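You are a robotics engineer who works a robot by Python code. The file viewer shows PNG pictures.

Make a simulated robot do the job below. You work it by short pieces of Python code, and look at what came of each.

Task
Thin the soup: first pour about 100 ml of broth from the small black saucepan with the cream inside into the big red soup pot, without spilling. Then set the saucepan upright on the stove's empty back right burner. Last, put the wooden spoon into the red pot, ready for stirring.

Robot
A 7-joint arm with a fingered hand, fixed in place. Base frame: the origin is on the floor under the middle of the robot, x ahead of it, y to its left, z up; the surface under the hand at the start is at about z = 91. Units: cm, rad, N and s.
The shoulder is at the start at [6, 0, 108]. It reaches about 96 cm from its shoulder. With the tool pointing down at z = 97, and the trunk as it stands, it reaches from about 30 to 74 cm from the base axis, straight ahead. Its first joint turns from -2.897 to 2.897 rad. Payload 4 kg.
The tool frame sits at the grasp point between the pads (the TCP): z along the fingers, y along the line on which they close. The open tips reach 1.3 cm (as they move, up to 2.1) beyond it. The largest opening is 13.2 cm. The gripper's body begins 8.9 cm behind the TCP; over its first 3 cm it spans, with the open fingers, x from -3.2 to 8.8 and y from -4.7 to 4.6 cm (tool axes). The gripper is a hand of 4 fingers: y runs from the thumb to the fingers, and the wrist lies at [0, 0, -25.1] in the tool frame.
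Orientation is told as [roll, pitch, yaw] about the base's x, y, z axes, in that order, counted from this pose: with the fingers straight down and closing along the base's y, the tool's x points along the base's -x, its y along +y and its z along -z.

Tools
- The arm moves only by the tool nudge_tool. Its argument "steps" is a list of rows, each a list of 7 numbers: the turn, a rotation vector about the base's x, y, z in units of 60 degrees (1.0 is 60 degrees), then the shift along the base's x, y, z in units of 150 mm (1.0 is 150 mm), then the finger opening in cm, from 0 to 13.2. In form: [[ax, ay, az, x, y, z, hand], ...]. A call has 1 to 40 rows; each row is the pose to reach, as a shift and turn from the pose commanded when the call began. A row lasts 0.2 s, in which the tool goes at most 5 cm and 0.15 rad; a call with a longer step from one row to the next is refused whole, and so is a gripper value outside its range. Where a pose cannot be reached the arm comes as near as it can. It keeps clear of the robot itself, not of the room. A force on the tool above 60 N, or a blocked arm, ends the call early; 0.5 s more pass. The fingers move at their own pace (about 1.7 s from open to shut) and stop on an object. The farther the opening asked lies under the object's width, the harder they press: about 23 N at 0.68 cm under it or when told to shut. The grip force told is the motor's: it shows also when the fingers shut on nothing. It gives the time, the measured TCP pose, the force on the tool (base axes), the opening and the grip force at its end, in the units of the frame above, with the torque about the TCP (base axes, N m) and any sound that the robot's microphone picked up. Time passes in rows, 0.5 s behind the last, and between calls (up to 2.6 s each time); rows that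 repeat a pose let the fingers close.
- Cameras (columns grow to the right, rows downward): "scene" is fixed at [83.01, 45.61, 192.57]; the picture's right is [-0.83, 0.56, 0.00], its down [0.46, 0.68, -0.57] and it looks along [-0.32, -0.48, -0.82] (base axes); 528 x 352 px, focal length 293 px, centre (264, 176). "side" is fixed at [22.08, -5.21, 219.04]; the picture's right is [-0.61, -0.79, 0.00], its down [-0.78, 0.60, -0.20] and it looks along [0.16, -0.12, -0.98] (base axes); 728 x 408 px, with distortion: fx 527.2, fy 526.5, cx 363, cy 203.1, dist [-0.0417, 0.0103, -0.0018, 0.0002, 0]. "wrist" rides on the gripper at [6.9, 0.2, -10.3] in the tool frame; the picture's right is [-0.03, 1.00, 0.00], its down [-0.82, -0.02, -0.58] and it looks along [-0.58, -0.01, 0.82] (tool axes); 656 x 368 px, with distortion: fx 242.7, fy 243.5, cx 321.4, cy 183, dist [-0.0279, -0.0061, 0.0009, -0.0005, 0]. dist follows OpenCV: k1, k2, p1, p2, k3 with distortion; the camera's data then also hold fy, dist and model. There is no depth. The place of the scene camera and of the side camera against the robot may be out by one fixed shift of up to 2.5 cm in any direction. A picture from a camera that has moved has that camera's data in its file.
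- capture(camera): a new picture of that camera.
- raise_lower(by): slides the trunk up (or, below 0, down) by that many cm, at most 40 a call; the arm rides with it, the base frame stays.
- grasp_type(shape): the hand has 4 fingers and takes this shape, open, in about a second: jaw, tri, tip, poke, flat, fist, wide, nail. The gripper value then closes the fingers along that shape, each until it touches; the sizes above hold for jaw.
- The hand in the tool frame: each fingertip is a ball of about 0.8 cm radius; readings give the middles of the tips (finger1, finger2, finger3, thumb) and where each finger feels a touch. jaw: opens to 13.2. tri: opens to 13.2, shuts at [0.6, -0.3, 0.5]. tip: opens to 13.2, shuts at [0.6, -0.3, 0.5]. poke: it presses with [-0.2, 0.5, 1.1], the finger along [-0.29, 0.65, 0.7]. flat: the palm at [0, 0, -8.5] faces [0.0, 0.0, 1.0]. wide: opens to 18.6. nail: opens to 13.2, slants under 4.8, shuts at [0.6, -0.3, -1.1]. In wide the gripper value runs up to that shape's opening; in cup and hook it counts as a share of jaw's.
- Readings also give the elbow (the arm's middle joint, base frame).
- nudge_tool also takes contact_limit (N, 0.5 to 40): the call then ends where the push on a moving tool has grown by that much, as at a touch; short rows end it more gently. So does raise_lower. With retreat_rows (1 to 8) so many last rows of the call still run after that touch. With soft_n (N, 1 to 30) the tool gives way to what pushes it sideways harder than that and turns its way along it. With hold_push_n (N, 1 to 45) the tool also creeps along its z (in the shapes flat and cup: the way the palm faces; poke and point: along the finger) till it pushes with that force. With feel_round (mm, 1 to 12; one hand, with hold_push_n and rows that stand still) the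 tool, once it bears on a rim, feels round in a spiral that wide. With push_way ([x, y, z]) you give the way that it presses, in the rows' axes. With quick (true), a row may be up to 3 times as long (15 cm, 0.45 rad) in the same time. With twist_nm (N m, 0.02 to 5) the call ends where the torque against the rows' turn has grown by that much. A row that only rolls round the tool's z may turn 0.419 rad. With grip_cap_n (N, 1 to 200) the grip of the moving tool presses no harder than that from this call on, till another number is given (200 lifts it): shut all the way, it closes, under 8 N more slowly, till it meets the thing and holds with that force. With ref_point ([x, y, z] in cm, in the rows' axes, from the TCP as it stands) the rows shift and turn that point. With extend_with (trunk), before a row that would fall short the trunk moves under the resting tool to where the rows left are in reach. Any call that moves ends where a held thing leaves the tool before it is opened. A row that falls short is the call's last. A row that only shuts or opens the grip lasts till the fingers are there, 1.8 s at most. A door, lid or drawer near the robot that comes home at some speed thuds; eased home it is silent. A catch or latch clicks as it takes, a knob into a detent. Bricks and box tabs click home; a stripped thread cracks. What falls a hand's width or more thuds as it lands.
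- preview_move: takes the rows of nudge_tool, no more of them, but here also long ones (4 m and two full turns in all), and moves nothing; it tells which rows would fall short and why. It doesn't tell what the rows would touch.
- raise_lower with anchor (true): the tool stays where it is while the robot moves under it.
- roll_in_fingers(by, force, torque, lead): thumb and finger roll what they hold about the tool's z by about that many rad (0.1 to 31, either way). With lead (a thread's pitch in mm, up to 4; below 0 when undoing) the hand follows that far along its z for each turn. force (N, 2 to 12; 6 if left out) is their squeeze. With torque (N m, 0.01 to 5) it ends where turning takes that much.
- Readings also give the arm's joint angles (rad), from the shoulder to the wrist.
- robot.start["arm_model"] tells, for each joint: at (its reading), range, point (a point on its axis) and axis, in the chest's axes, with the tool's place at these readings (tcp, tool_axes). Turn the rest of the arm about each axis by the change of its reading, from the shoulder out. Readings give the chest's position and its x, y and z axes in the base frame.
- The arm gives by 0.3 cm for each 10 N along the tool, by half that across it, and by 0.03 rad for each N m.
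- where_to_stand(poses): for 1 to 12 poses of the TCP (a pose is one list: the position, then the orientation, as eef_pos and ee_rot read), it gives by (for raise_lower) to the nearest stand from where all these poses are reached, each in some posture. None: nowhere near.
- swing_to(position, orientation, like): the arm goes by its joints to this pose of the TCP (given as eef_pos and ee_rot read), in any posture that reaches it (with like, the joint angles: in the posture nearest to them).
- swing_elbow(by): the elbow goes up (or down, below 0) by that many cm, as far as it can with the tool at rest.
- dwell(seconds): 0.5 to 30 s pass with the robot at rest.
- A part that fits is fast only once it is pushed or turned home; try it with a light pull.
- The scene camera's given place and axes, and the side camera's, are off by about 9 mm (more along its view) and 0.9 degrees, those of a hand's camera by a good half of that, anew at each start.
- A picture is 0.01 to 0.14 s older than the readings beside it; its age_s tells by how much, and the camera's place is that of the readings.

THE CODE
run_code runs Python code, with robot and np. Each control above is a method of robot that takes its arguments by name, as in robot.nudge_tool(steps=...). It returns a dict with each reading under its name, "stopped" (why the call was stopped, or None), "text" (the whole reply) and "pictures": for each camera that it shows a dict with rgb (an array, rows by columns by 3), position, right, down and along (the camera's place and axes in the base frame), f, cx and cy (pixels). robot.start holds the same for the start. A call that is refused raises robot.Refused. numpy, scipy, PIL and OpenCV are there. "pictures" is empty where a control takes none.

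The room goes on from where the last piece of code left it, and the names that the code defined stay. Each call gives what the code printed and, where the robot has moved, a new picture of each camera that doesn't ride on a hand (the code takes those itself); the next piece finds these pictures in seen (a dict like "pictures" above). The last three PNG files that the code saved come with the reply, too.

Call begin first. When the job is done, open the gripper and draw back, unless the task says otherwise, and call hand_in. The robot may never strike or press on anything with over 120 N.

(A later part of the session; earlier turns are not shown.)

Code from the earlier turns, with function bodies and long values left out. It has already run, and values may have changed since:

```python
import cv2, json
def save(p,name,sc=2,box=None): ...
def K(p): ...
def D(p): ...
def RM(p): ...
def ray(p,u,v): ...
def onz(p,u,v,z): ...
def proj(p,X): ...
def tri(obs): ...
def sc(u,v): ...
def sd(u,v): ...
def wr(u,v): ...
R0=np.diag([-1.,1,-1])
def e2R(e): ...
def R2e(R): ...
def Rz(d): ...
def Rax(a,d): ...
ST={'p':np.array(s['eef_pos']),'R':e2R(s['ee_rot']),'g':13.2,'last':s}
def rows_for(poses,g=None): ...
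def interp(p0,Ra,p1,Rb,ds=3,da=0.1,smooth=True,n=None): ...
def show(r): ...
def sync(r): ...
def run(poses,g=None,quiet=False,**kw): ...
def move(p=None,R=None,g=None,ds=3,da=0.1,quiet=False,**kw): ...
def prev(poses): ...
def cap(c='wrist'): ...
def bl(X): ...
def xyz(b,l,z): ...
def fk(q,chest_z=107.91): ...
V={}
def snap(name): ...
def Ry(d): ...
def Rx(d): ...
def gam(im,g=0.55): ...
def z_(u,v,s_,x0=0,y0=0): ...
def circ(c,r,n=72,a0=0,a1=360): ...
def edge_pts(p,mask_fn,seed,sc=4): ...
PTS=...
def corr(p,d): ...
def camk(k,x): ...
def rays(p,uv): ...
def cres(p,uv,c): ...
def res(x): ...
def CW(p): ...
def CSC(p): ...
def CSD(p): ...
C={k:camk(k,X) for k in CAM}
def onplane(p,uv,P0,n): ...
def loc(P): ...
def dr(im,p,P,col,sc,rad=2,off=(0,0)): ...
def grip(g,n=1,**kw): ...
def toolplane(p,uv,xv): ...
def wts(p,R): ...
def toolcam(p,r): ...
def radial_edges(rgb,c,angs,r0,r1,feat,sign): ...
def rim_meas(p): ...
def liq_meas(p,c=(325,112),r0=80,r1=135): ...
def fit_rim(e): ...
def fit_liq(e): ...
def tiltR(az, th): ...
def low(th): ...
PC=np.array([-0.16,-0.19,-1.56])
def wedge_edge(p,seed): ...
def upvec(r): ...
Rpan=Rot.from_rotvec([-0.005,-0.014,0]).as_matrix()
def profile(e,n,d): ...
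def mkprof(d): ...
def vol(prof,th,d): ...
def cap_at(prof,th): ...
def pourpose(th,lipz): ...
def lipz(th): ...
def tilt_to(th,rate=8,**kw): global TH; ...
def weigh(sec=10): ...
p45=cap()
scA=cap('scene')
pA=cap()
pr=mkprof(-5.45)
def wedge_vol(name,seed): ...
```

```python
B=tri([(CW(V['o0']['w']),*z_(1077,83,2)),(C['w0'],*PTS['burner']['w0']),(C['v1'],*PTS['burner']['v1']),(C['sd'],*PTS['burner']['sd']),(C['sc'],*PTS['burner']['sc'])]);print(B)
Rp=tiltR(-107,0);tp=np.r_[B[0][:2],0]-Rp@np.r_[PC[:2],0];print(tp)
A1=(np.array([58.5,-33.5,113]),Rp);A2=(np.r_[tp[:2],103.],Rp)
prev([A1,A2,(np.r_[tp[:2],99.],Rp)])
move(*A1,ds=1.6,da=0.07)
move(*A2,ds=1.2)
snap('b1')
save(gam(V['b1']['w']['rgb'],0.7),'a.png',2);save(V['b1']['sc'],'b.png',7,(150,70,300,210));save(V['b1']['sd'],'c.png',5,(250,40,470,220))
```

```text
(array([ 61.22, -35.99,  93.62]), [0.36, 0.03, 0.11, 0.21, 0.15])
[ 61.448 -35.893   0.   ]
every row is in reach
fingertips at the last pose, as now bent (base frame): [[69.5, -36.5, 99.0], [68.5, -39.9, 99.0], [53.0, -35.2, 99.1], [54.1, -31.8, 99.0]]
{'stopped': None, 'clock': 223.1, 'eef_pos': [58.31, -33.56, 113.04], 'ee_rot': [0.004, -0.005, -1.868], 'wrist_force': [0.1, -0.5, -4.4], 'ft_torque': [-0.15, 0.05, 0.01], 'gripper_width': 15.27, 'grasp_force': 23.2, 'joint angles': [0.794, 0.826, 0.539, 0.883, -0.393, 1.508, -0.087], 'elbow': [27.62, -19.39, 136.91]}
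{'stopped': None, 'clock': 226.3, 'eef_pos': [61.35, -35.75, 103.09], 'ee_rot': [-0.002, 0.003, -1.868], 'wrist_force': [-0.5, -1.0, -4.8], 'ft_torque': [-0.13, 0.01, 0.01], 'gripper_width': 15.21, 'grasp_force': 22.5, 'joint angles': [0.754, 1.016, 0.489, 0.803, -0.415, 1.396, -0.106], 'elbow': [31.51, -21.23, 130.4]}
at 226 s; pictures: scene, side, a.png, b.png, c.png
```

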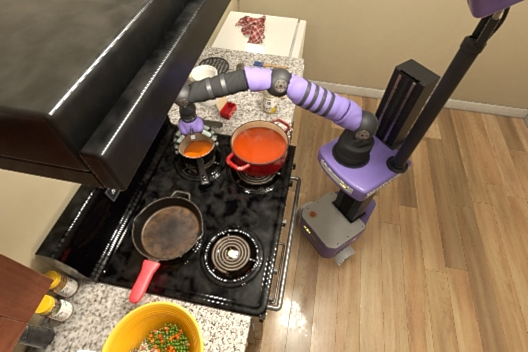

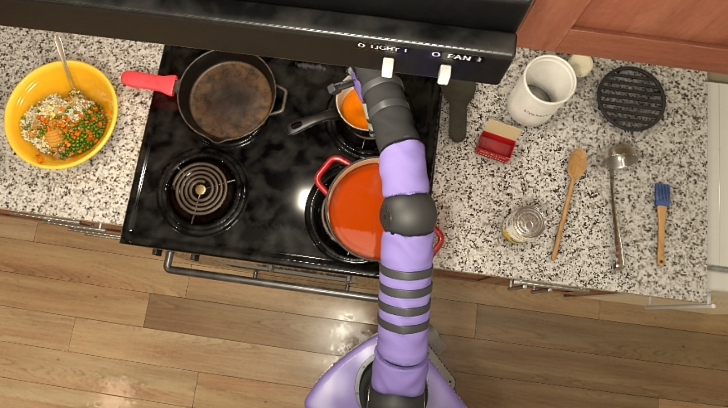

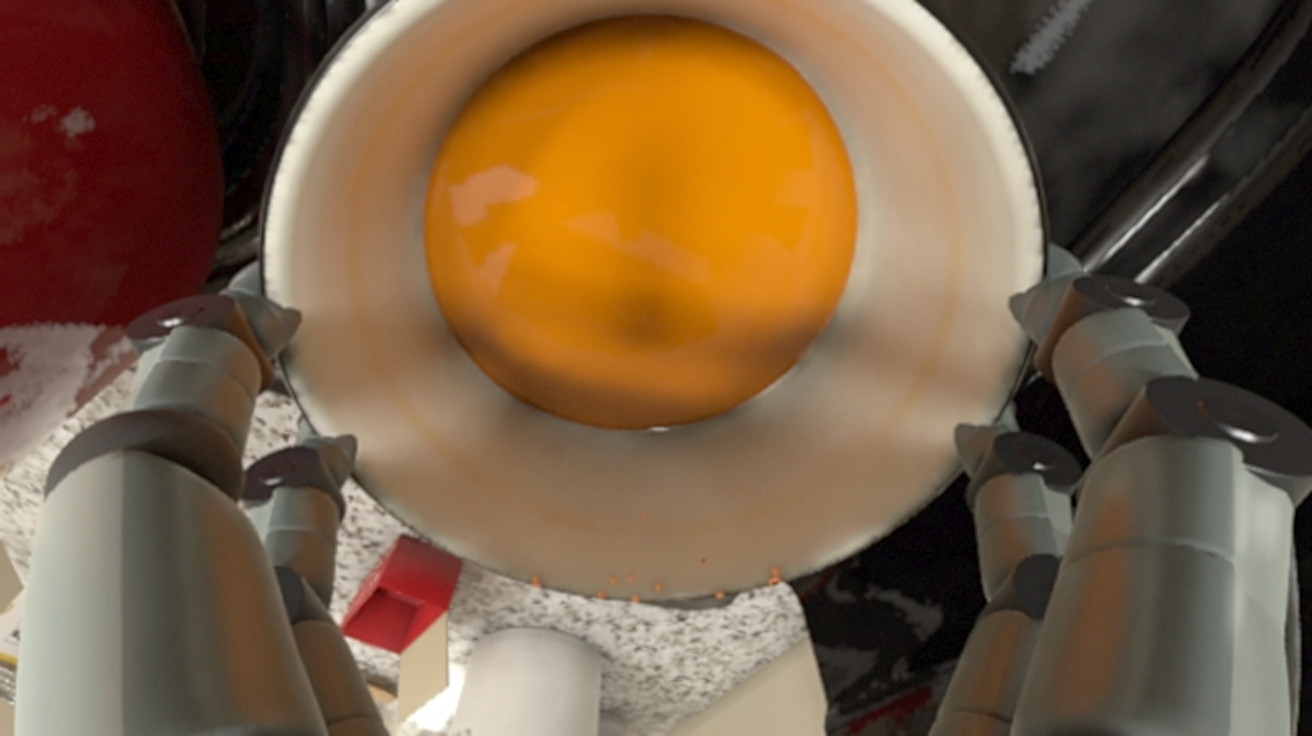

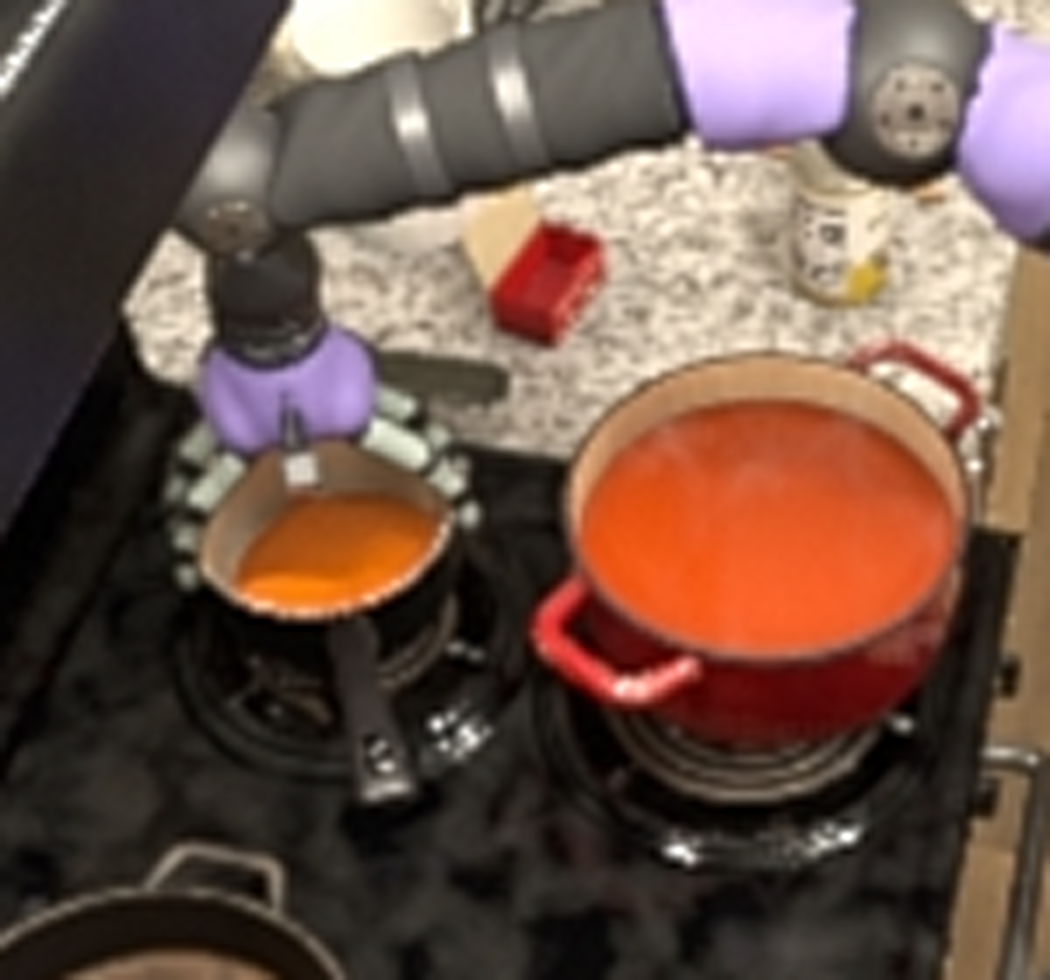

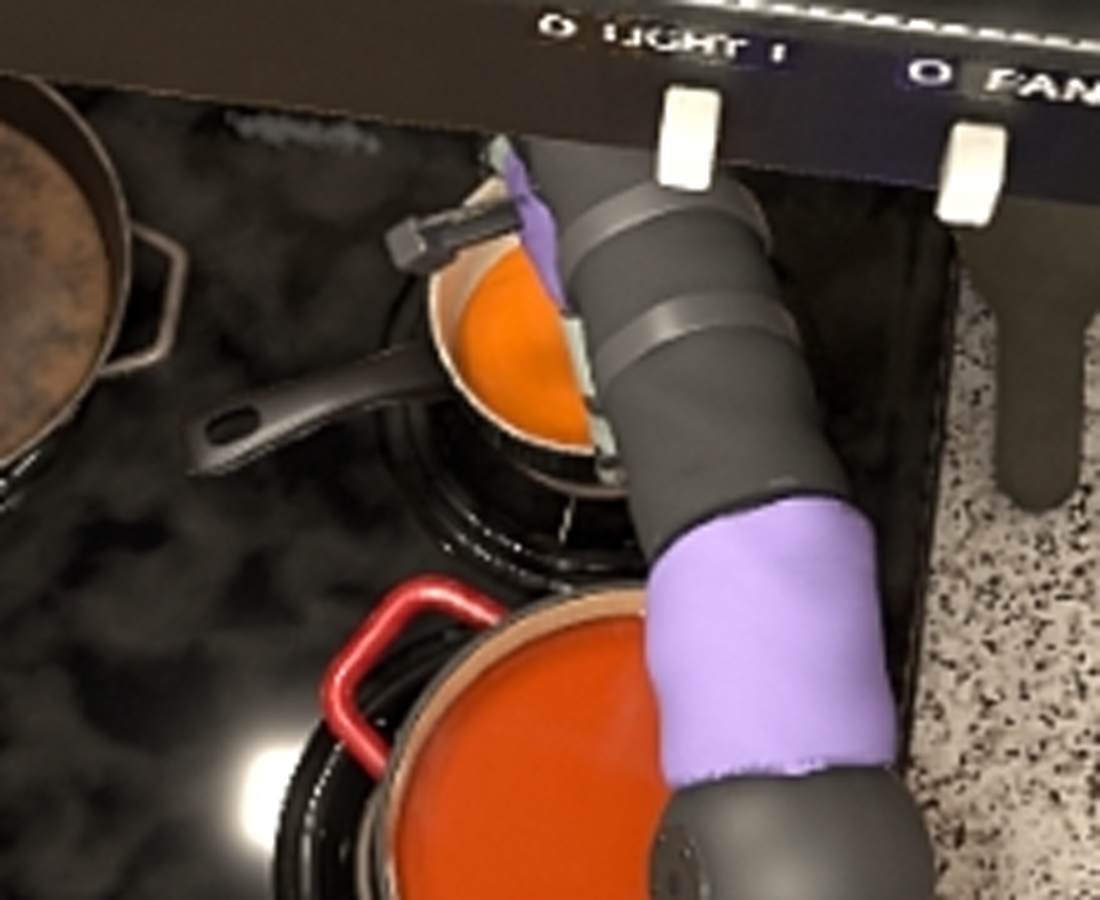

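```python
move(np.r_[tp[:2],100.6],Rp,ds=0.6)
r=run(interp(ST['p'],Rp,np.r_[tp[:2],99.2],Rp,smooth=False,n=14),contact_limit=4.5)
r=robot.dwell(seconds=1.5);print(r['text'])
```

```text
{'stopped': None, 'clock': 228.2, 'eef_pos': [61.31, -35.95, 100.75], 'ee_rot': [-0.002, 0.003, -1.868], 'wrist_force': [0.4, 1.0, -5.5], 'ft_torque': [-0.12, 0.02, 0.0], 'gripper_width': 15.21, 'grasp_force': 23.2, 'joint angles': [0.771, 1.042, 0.515, 0.838, -0.449, 1.349, -0.089], 'elbow': [31.44, -22.02, 130.23]}
!! clock: 231.2
eef_pos: [61.35, -35.88, 99.85]
ee_rot: [-0.001, 0.008, -1.866]
wrist_force: [0.1, 0.0, -3.2]
ft_torque: [0.06, -0.07, 0.04]
gripper_width: 15.29
grasp_force: 23.0
shape: wide
fingertips: [[1.79, 7.98, 0.03], [-1.86, 8.08, -0.04], [-1.78, -8.08, -0.14], [1.86, -7.92, 0.0]]
touch: [[1.81, 7.52, -1.01], [-1.78, 7.46, -1.12], [-1.71, -7.58, -1.11], [1.79, -7.44, -0.98]]
joint angles: [0.771, 1.051, 0.511, 0.846, -0.445, 1.333, -0.091]
elbow: [31.47, -22.2, 129.62]
joints allow a turn about the tool's z of: [3.316, -3.142]
trunk travel left (down, up): [-58.5, 0.5]
chest position: [0.13, -0.04, 114.04]
chest axes: [[1.0, 0.0001, -0.0004], [-0.0001, 1.0, 0.0001], [0.0004, -0.0001, 1.0]]
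stopped in row 13: the force on the tool changed by as much as was asked; the commanded pose now lies on the row's line, as far along as the tool got
clock: 232.7
eef_pos: [61.36, -35.89, 99.87]
ee_rot: [0.0, 0.008, -1.866]
wrist_force: [0.1, 0.8, -3.5]
mean force: [-0.41, 0.89, -3.21]
ft_torque: [0.03, 0.03, 0.06]
gripper_width: 15.29
grasp_force: 23.3
shape: wide
fingertips: [[1.79, 7.98, 0.03], [-1.86, 8.08, -0.04], [-1.78, -8.08, -0.14], [1.86, -7.92, 0.0]]
touch: [[1.84, 7.48, -0.96], [-1.79, 7.54, -1.13], [-1.8, -7.65, -1.12], [1.75, -7.46, -0.95]]
joint angles: [0.771, 1.051, 0.511, 0.845, -0.445, 1.333, -0.091]
elbow: [31.47, -22.2, 129.62]
trunk travel left (down, up): [-58.5, 0.5]
chest position: [0.13, -0.04, 114.04]
chest axes: [[1.0, 0.0001, -0.0004], [-0.0001, 1.0, 0.0001], [0.0004, -0.0001, 1.0]]
at 233 s; pictures: scene, side
```

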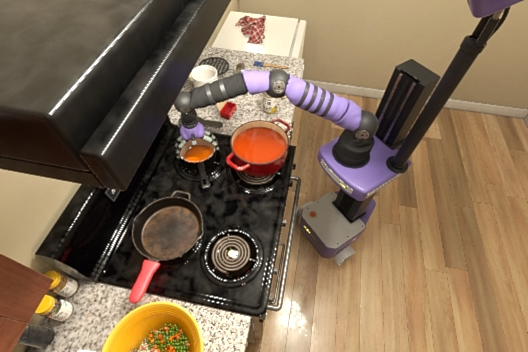

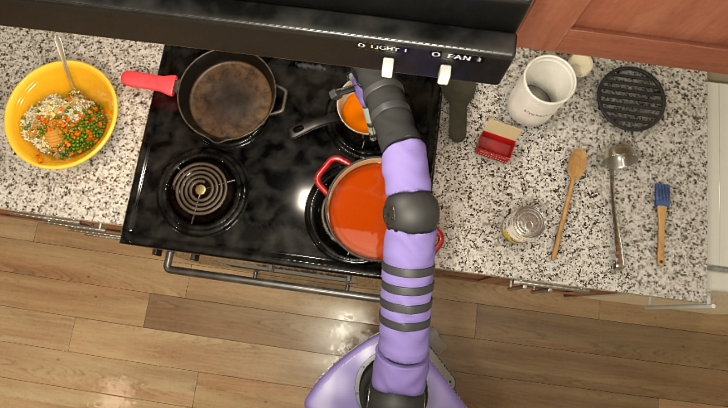

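```python
sync(r);ST['g']=13.5
r=move(ST['p']+[0,0,-0.18],ST['R'],quiet=True);r=robot.dwell(seconds=1);print(r['eef_pos'],r['mean force'])
for g in (15.0,15.5,16.2,17.5):
    r=grip(g,2);print(g,r['eef_pos'],r['gripper_width'],r['grasp_force'],r.get('mean force'),r.get('sound'))
sync(r)
move(ST['p']+[0,0,5.5],Rp,ds=1)
snap('b2')
save(gam(V['b2']['w']['rgb'],0.7),'a.png',2)
```

```text
[61.3, -35.94, 99.79] [-0.49, -0.66, 0.32]
15.0 [61.34, -35.95, 99.95] 15.51 18.3 [-0.41, 0.56, -2.97] None
15.5 [61.33, -35.94, 99.97] 15.51 4.0 [0.38, -0.73, -0.68] None
16.2 [61.32, -35.93, 99.91] 16.18 0.0 [0.31, -0.18, 0.26] None
17.5 [61.32, -35.93, 99.91] 17.55 0.1 [-0.08, -0.32, 0.09] None
{'stopped': None, 'clock': 241.4, 'eef_pos': [61.27, -35.92, 105.01], 'ee_rot': [0.002, -0.01, -1.868], 'wrist_force': [0.5, -0.1, 0.3], 'ft_torque': [-0.03, 0.02, 0.0], 'gripper_width': 17.56, 'grasp_force': 0.0, 'joint angles': [0.75, 1.004, 0.503, 0.773, -0.433, 1.435, -0.106], 'elbow': [31.23, -21.18, 131.21]}
at 241 s; pictures: scene, side, a.png
```

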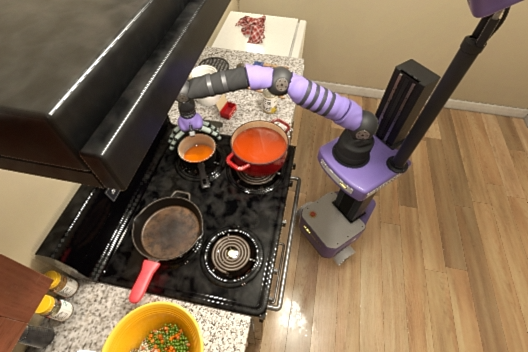

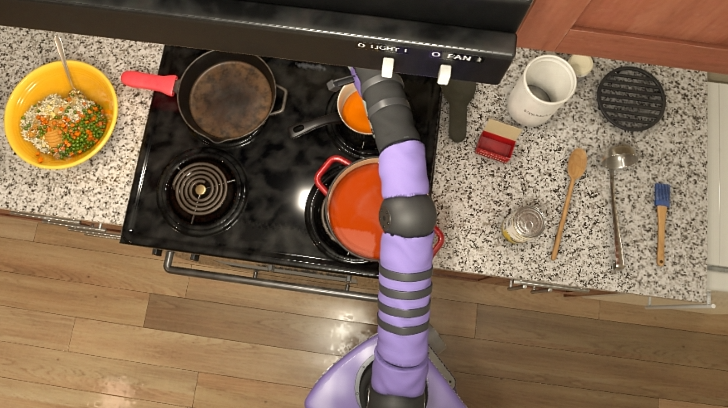

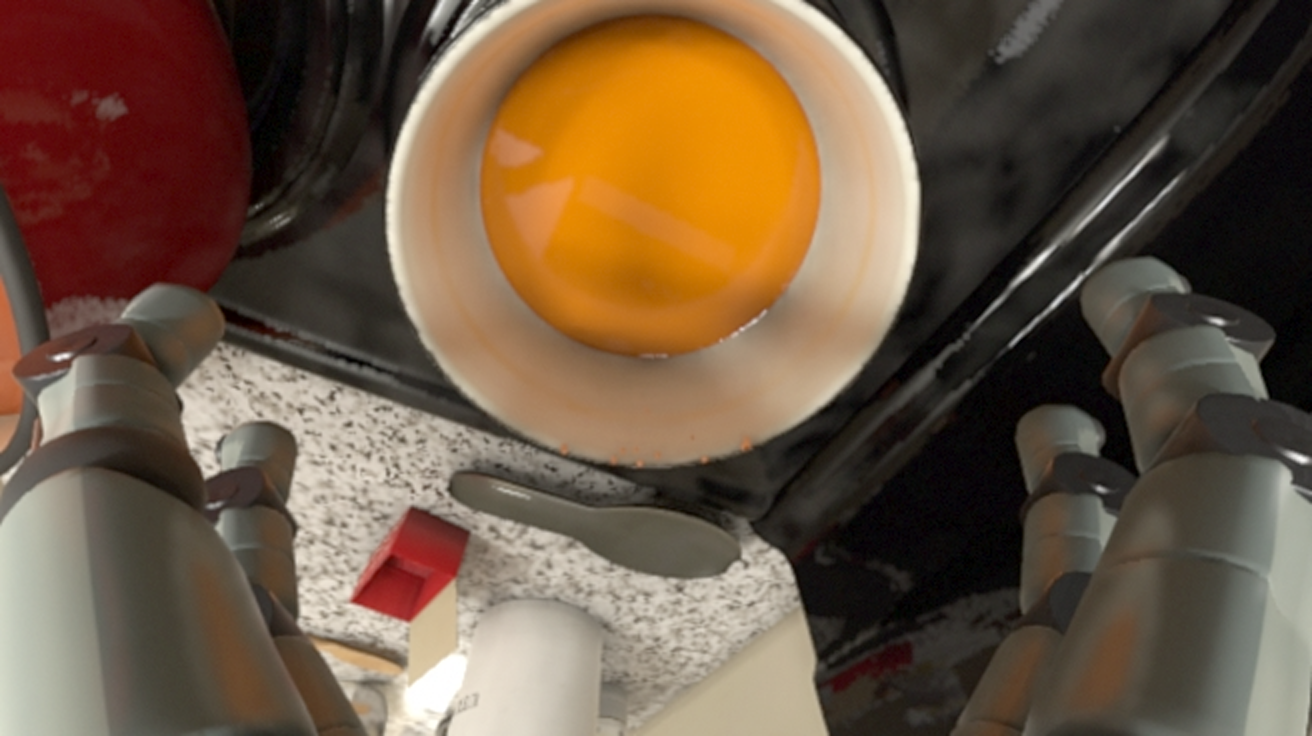

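```python
sync(ST['last'])
move([59,-34.5,112],Rp,ds=2,quiet=True)
move([42,-30,120],Rz(-80)@R0,quiet=True)
r=robot.grasp_type(shape='jaw');sync(r);ST['g']=13.2
Rs=Rz(-54)@R0
prev([(np.array([25,-45,120.]),Rs),(np.array([10,-54,115.]),Rs),(np.array([7.4,-52.1,92.3]),Rs)])
move([25,-48,120],Rz(-90)@R0);snap('s1')
move([10,-55,114],Rs);snap('s2')
save(V['s1']['w'],'a.png',2);save(V['s2']['w'],'b.png',2)
```

```text
every row is in reach
fingertips at the last pose, as now bent (base frame): [[12.5, -46.4, 91.7], [14.6, -49.3, 91.6], [2.5, -58.1, 91.7], [0.5, -55.1, 91.7]]
{'stopped': None, 'clock': 249.5, 'eef_pos': [24.98, -48.12, 119.85], 'ee_rot': [0.002, -0.001, -1.567], 'wrist_force': [0.6, 0.2, -0.1], 'ft_torque': [0.01, -0.04, 0.01], 'gripper_width': 13.2, 'grasp_force': 0.2, 'joint angles': [1.559, 0.468, 0.56, 1.299, -0.243, 1.443, -1.019], 'elbow': [8.02, -19.48, 145.6]}
{'stopped': None, 'clock': 252.0, 'eef_pos': [9.9, -55.25, 113.99], 'ee_rot': [-0.005, -0.002, -0.943], 'wrist_force': [-0.4, 0.3, 0.1], 'ft_torque': [-0.01, 0.0, -0.02], 'gripper_width': 13.2, 'grasp_force': 0.0, 'joint angles': [1.874, 0.613, 0.634, 1.279, -0.358, 1.358, -1.885], 'elbow': [0.94, -23.56, 142.39]}
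at 252 s; pictures: scene, side, a.png, b.png
```

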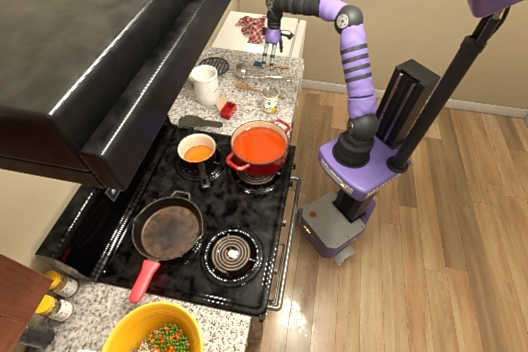

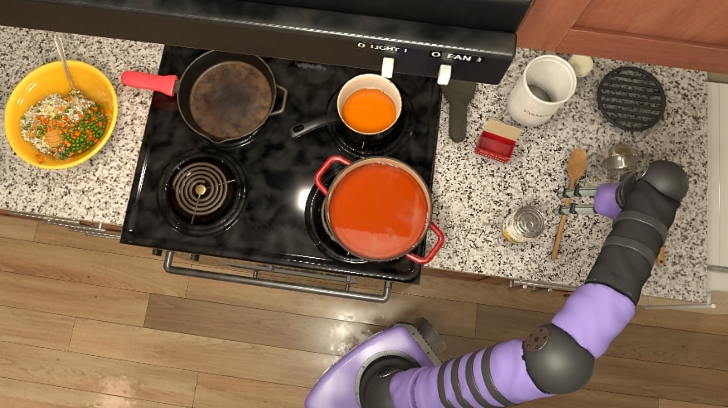

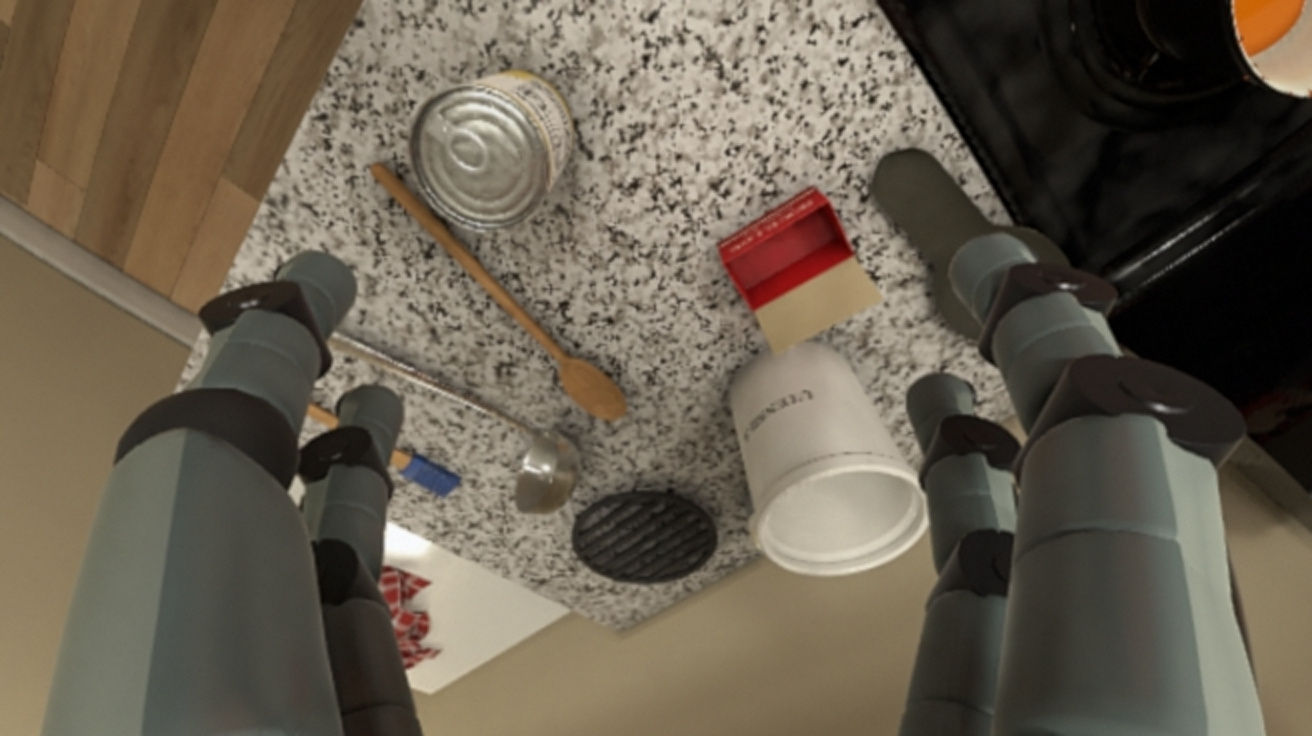

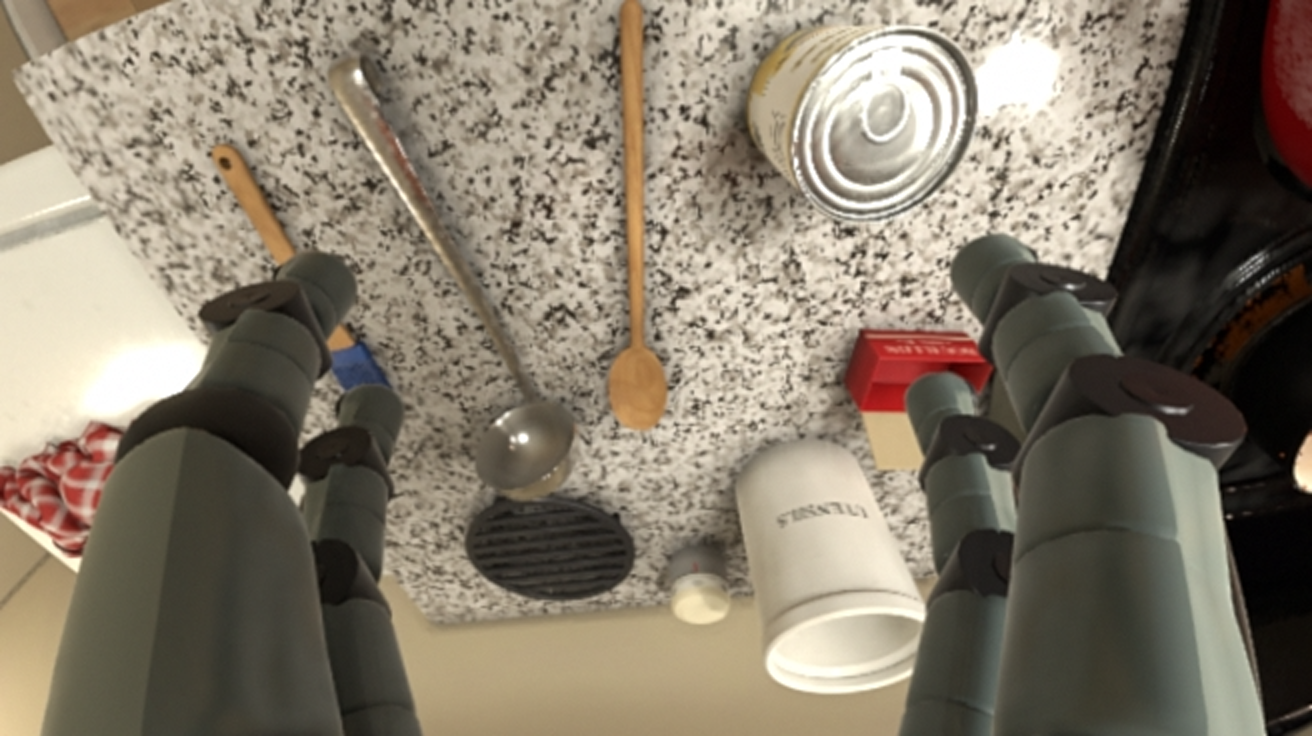

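```python
S1,S2=CW(V['s1']['w']),CW(V['s2']['w'])
print('end',tri([(S1,*z_(375,166,2)),(S2,*z_(631,0,2)),(C['sd'],554,259)]))
print('neck',tri([(S1,*z_(565,360,2)),(S2,*z_(637,345,2))]))
print('tip',tri([(S1,*z_(621,417,2)),(S2,*z_(639,430,2))]))
print('can top',tri([(S1,*z_(472,152,2)),(S2,*z_(884,112,2))]))
print('ladle end',tri([(S2,*z_(345,62,2)),(C['sd'],618,267)]))
def planewarp(p,z,cx,cy,half=12,res=0.08):
    g=np.arange(-half,half,res);xx,yy=np.meshgrid(cx+g,cy+g);uv=proj(p,np.c_[xx.ravel(),yy.ravel(),np.full(xx.size,z)]).astype(np.float32)
    return cv2.remap(p['rgb'].mean(2).astype(np.float32),uv[:,0].reshape(xx.shape),uv[:,1].reshape(xx.shape),cv2.INTER_LINEAR)
for z in np.arange(90.4,92.5,0.2):
    a=planewarp(S1,z,8,-59,3);b=planewarp(S2,z,8,-59,3);print(round(z,1),np.corrcoef(a.ravel(),b.ravel())[0,1].round(2),end='; ')
move([5.5,-49.5,103],Rs,g=5,ds=2);snap('s3');save(V['s3']['w'],'a.png',2.5)
```

```text
end (array([  5.09, -49.42,  91.77]), [0.11, 0.15, 0.23])
neck (array([ 17.19, -67.  ,  92.06]), [0.06, 0.06])
tip (array([ 22.06, -73.88,  92.33]), [0.11, 0.11])
can top (array([ 15.81, -46.94, 101.98]), [0.02, 0.02])
ladle end (array([ -4.91, -58.97,  96.18]), [0.42, 0.42])
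90.4 0.28; 90.6 0.38; 90.8 0.52; 91.0 0.67; 91.2 0.77; 91.4 0.77; 91.6 0.67; 91.8 0.51; 92.0 0.36; 92.2 0.25; 92.4 0.18; {'stopped': None, 'clock': 254.5, 'eef_pos': [5.43, -49.69, 102.85], 'ee_rot': [-0.005, -0.004, -0.943], 'wrist_force': [-0.4, 0.2, 0.2], 'ft_torque': [0.0, -0.04, 0.0], 'gripper_width': 5.03, 'grasp_force': 0.0, 'joint angles': [2.033, 0.569, 0.625, 1.717, -0.391, 0.979, -1.888], 'elbow': [-2.26, -21.0, 143.62]}
at 254 s; pictures: scene, side, a.png
```

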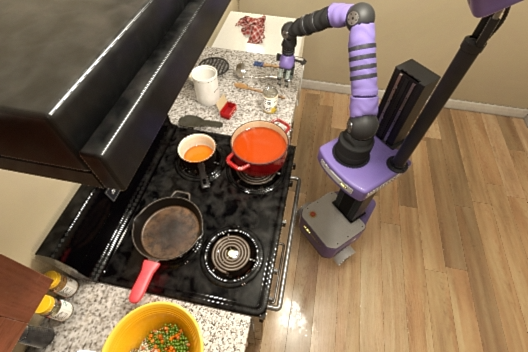

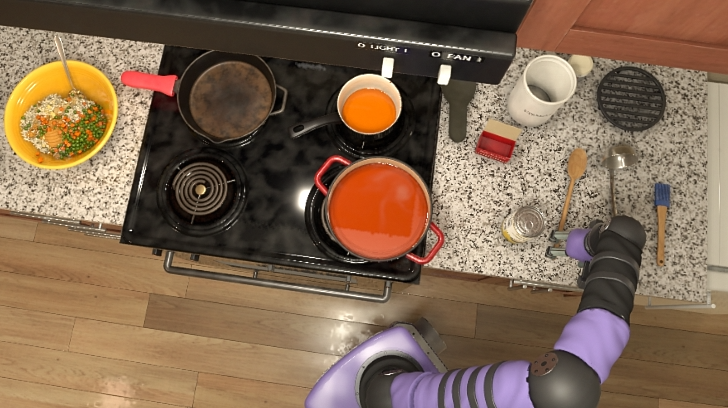

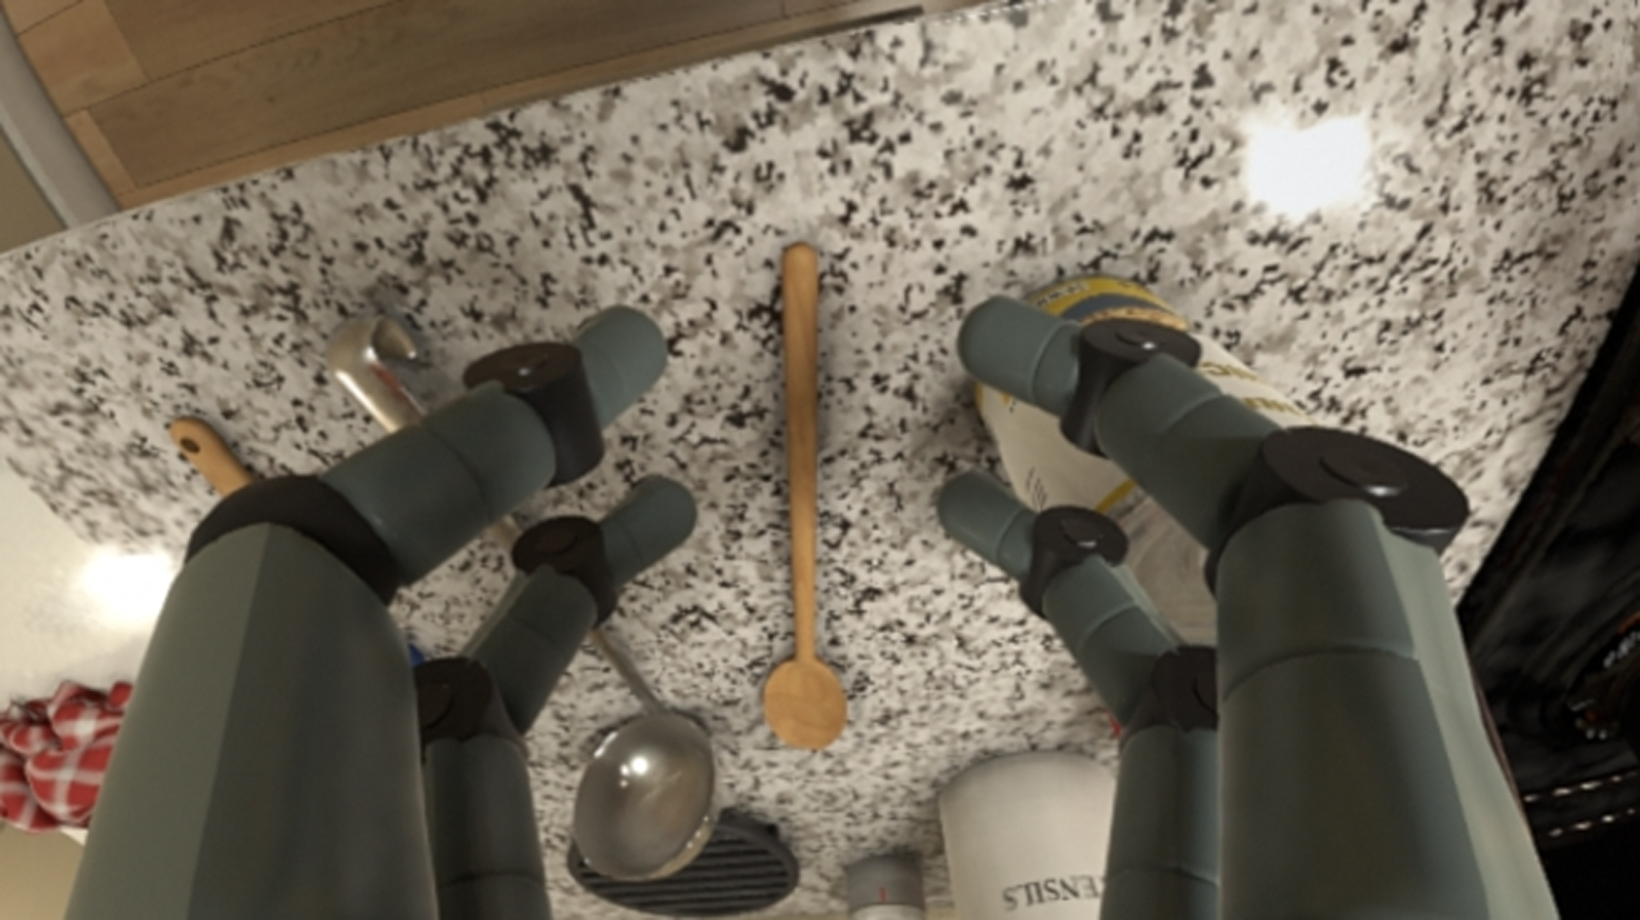

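```python
S3=CW(V['s3']['w'])
E=tri([(S1,*z_(375,166,2)),(S2,*z_(631,0,2)),(S3,*z_(800,243,2.5))]);T=tri([(S1,*z_(621,417,2)),(S2,*z_(639,430,2)),(S3,*z_(806,749,2.5))]);print(E,T)
for y,l,r_ in[(280,783,818),(400,786,817),(500,790,816),(620,795,815)]:
    a=onz(S3,*z_(l,y,2.5),91.85);b=onz(S3,*z_(r_,y,2.5),91.85);print((a+b)/2,np.linalg.norm(a-b))
E=E[0];T=T[0];sd_=T-E;sd_[2]=0;LEN=np.linalg.norm(sd_);sd_/=LEN;saz=np.degrees(np.arctan2(sd_[1],sd_[0]));print(LEN,saz)
G=E+sd_*3.6;Rs=Rz(saz)@R0
sync(ST['last'])
r=grip(2.6,2);print(r['fingertips'])
r=move([G[0],G[1],95.5],Rs,ds=1.2,contact_limit=4);print(r['fingertips'])
snap('s4');save(V['s4']['w'],'a.png',2.5);save(V['s4']['sc'],'b.png',9,(235,40,320,130))
```

```text
(array([  4.98, -49.45,  91.76]), [0.07, 0.04, 0.06]) (array([ 22.05, -73.85,  92.38]), [0.12, 0.1, 0.02])
[  5.701 -50.399  91.85 ] 1.2065541241464182
[  8.384 -54.28   91.85 ] 1.2038281652409961
[ 11.226 -58.339  91.85 ] 1.1306026015689326
[ 15.706 -64.719  91.85 ] 1.0181640622606225
29.77826220584404 -55.02374248489
[[1.78, 1.95, 0.53], [-1.82, 1.95, 0.49], [-1.83, -2.08, 0.59], [1.84, -2.12, 0.46]]
{'stopped': None, 'clock': 260.1, 'eef_pos': [7.05, -52.21, 95.61], 'ee_rot': [0.005, 0.002, -0.961], 'wrist_force': [0.2, -0.2, 0.1], 'ft_torque': [-0.01, 0.0, -0.02], 'gripper_width': 2.59, 'grasp_force': 0.1, 'joint angles': [1.925, 0.737, 0.543, 1.66, -0.461, 0.881, -1.806], 'elbow': [-1.68, -26.39, 139.23]}
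[[1.78, 1.95, 0.53], [-1.82, 1.95, 0.49], [-1.83, -2.08, 0.59], [1.84, -2.12, 0.46]]
at 260 s; pictures: scene, side, a.png, b.png
```

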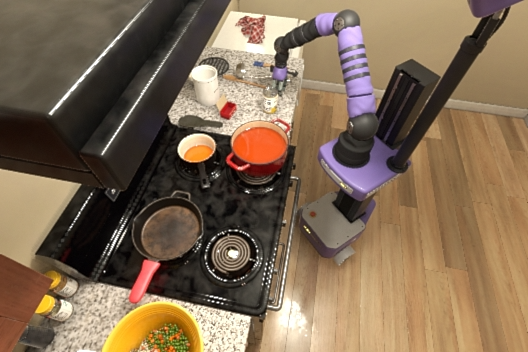

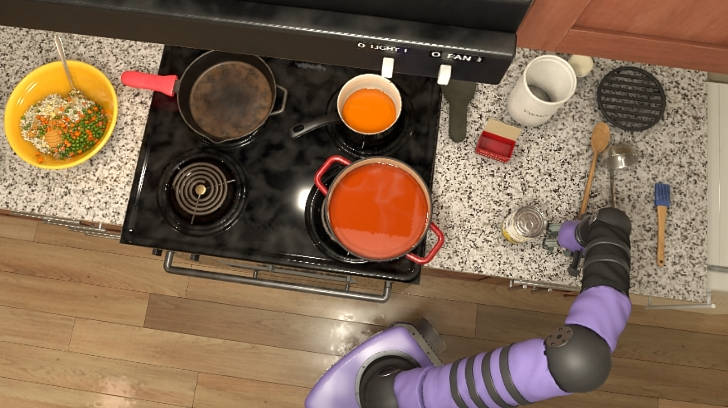

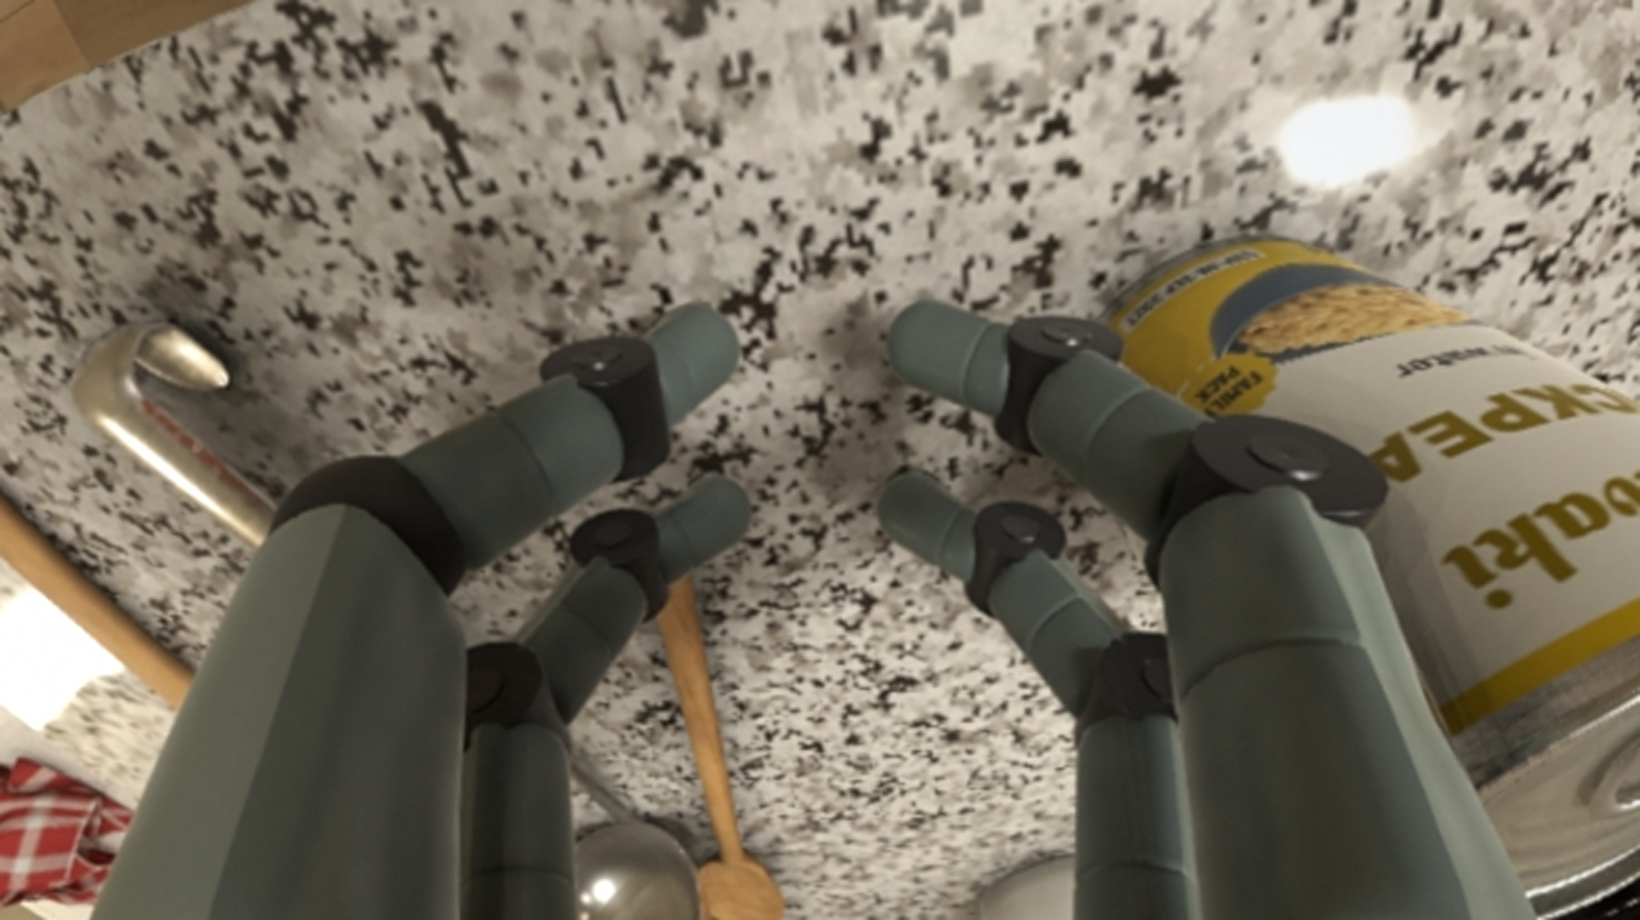

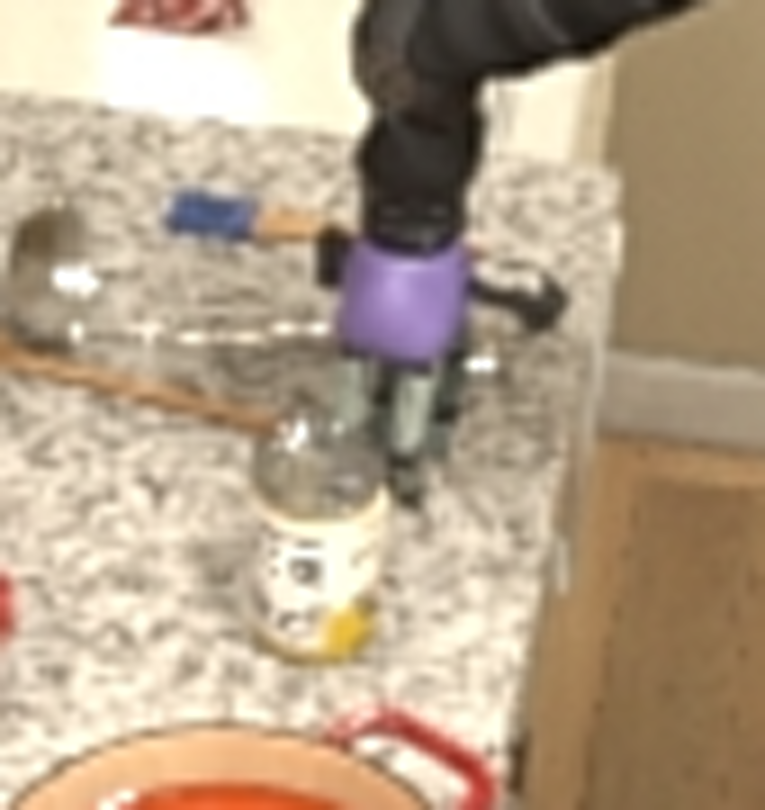

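```python
print(ST['last']['text'])
move([7.5,-53,106],Rs,ds=2,g=9);snap('s5')
move([17,-56,112],Rz(-80)@R0,ds=2);r=robot.dwell(seconds=2);ST['last']=r;snap('s6')
save(V['s5']['w'],'a.png',2.5);save(V['s6']['w'],'b.png',2.5)
save(np.hstack([V['s2']['sd']['rgb'][40:300,430:720],V['s4']['sd']['rgb'][40:300,430:720]]),'c.png',3)
```

```text
clock: 260.1
eef_pos: [7.05, -52.21, 95.61]
ee_rot: [0.005, 0.002, -0.961]
wrist_force: [0.2, -0.2, 0.1]
ft_torque: [-0.01, 0.0, -0.02]
gripper_width: 2.59
grasp_force: 0.1
shape: jaw
fingertips: [[1.78, 1.95, 0.53], [-1.82, 1.95, 0.49], [-1.83, -2.08, 0.59], [1.84, -2.12, 0.46]]
joint angles: [1.925, 0.737, 0.543, 1.66, -0.461, 0.881, -1.806]
elbow: [-1.68, -26.39, 139.23]
joints allow a turn about the tool's z of: [5.934, -1.571]
trunk travel left (down, up): [-58.5, 0.5]
chest position: [0.09, -0.04, 114.07]
chest axes: [[1.0, 0.0001, -0.0001], [-0.0001, 1.0, 0.0001], [0.0001, -0.0001, 1.0]]
{'stopped': None, 'clock': 262.4, 'eef_pos': [7.66, -53.01, 106.08], 'ee_rot': [0.005, 0.002, -0.961], 'wrist_force': [0.8, 0.1, -0.2], 'ft_torque': [0.01, -0.01, 0.01], 'gripper_width': 9.06, 'grasp_force': 0.0, 'joint angles': [1.953, 0.618, 0.62, 1.525, -0.377, 1.126, -1.868], 'elbow': [-0.82, -23.04, 142.51]}
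{'stopped': None, 'clock': 264.5, 'eef_pos': [17.09, -55.93, 112.0], 'ee_rot': [0.002, 0.008, -1.393], 'wrist_force': [0.2, -0.3, -0.1], 'ft_torque': [-0.02, 0.0, 0.01], 'gripper_width': 9.06, 'grasp_force': 0.1, 'joint angles': [1.669, 0.661, 0.515, 1.218, -0.312, 1.347, -1.353], 'elbow': [5.37, -25.44, 140.94]}
at 267 s; pictures: scene, side, a.png, b.png, c.png
```

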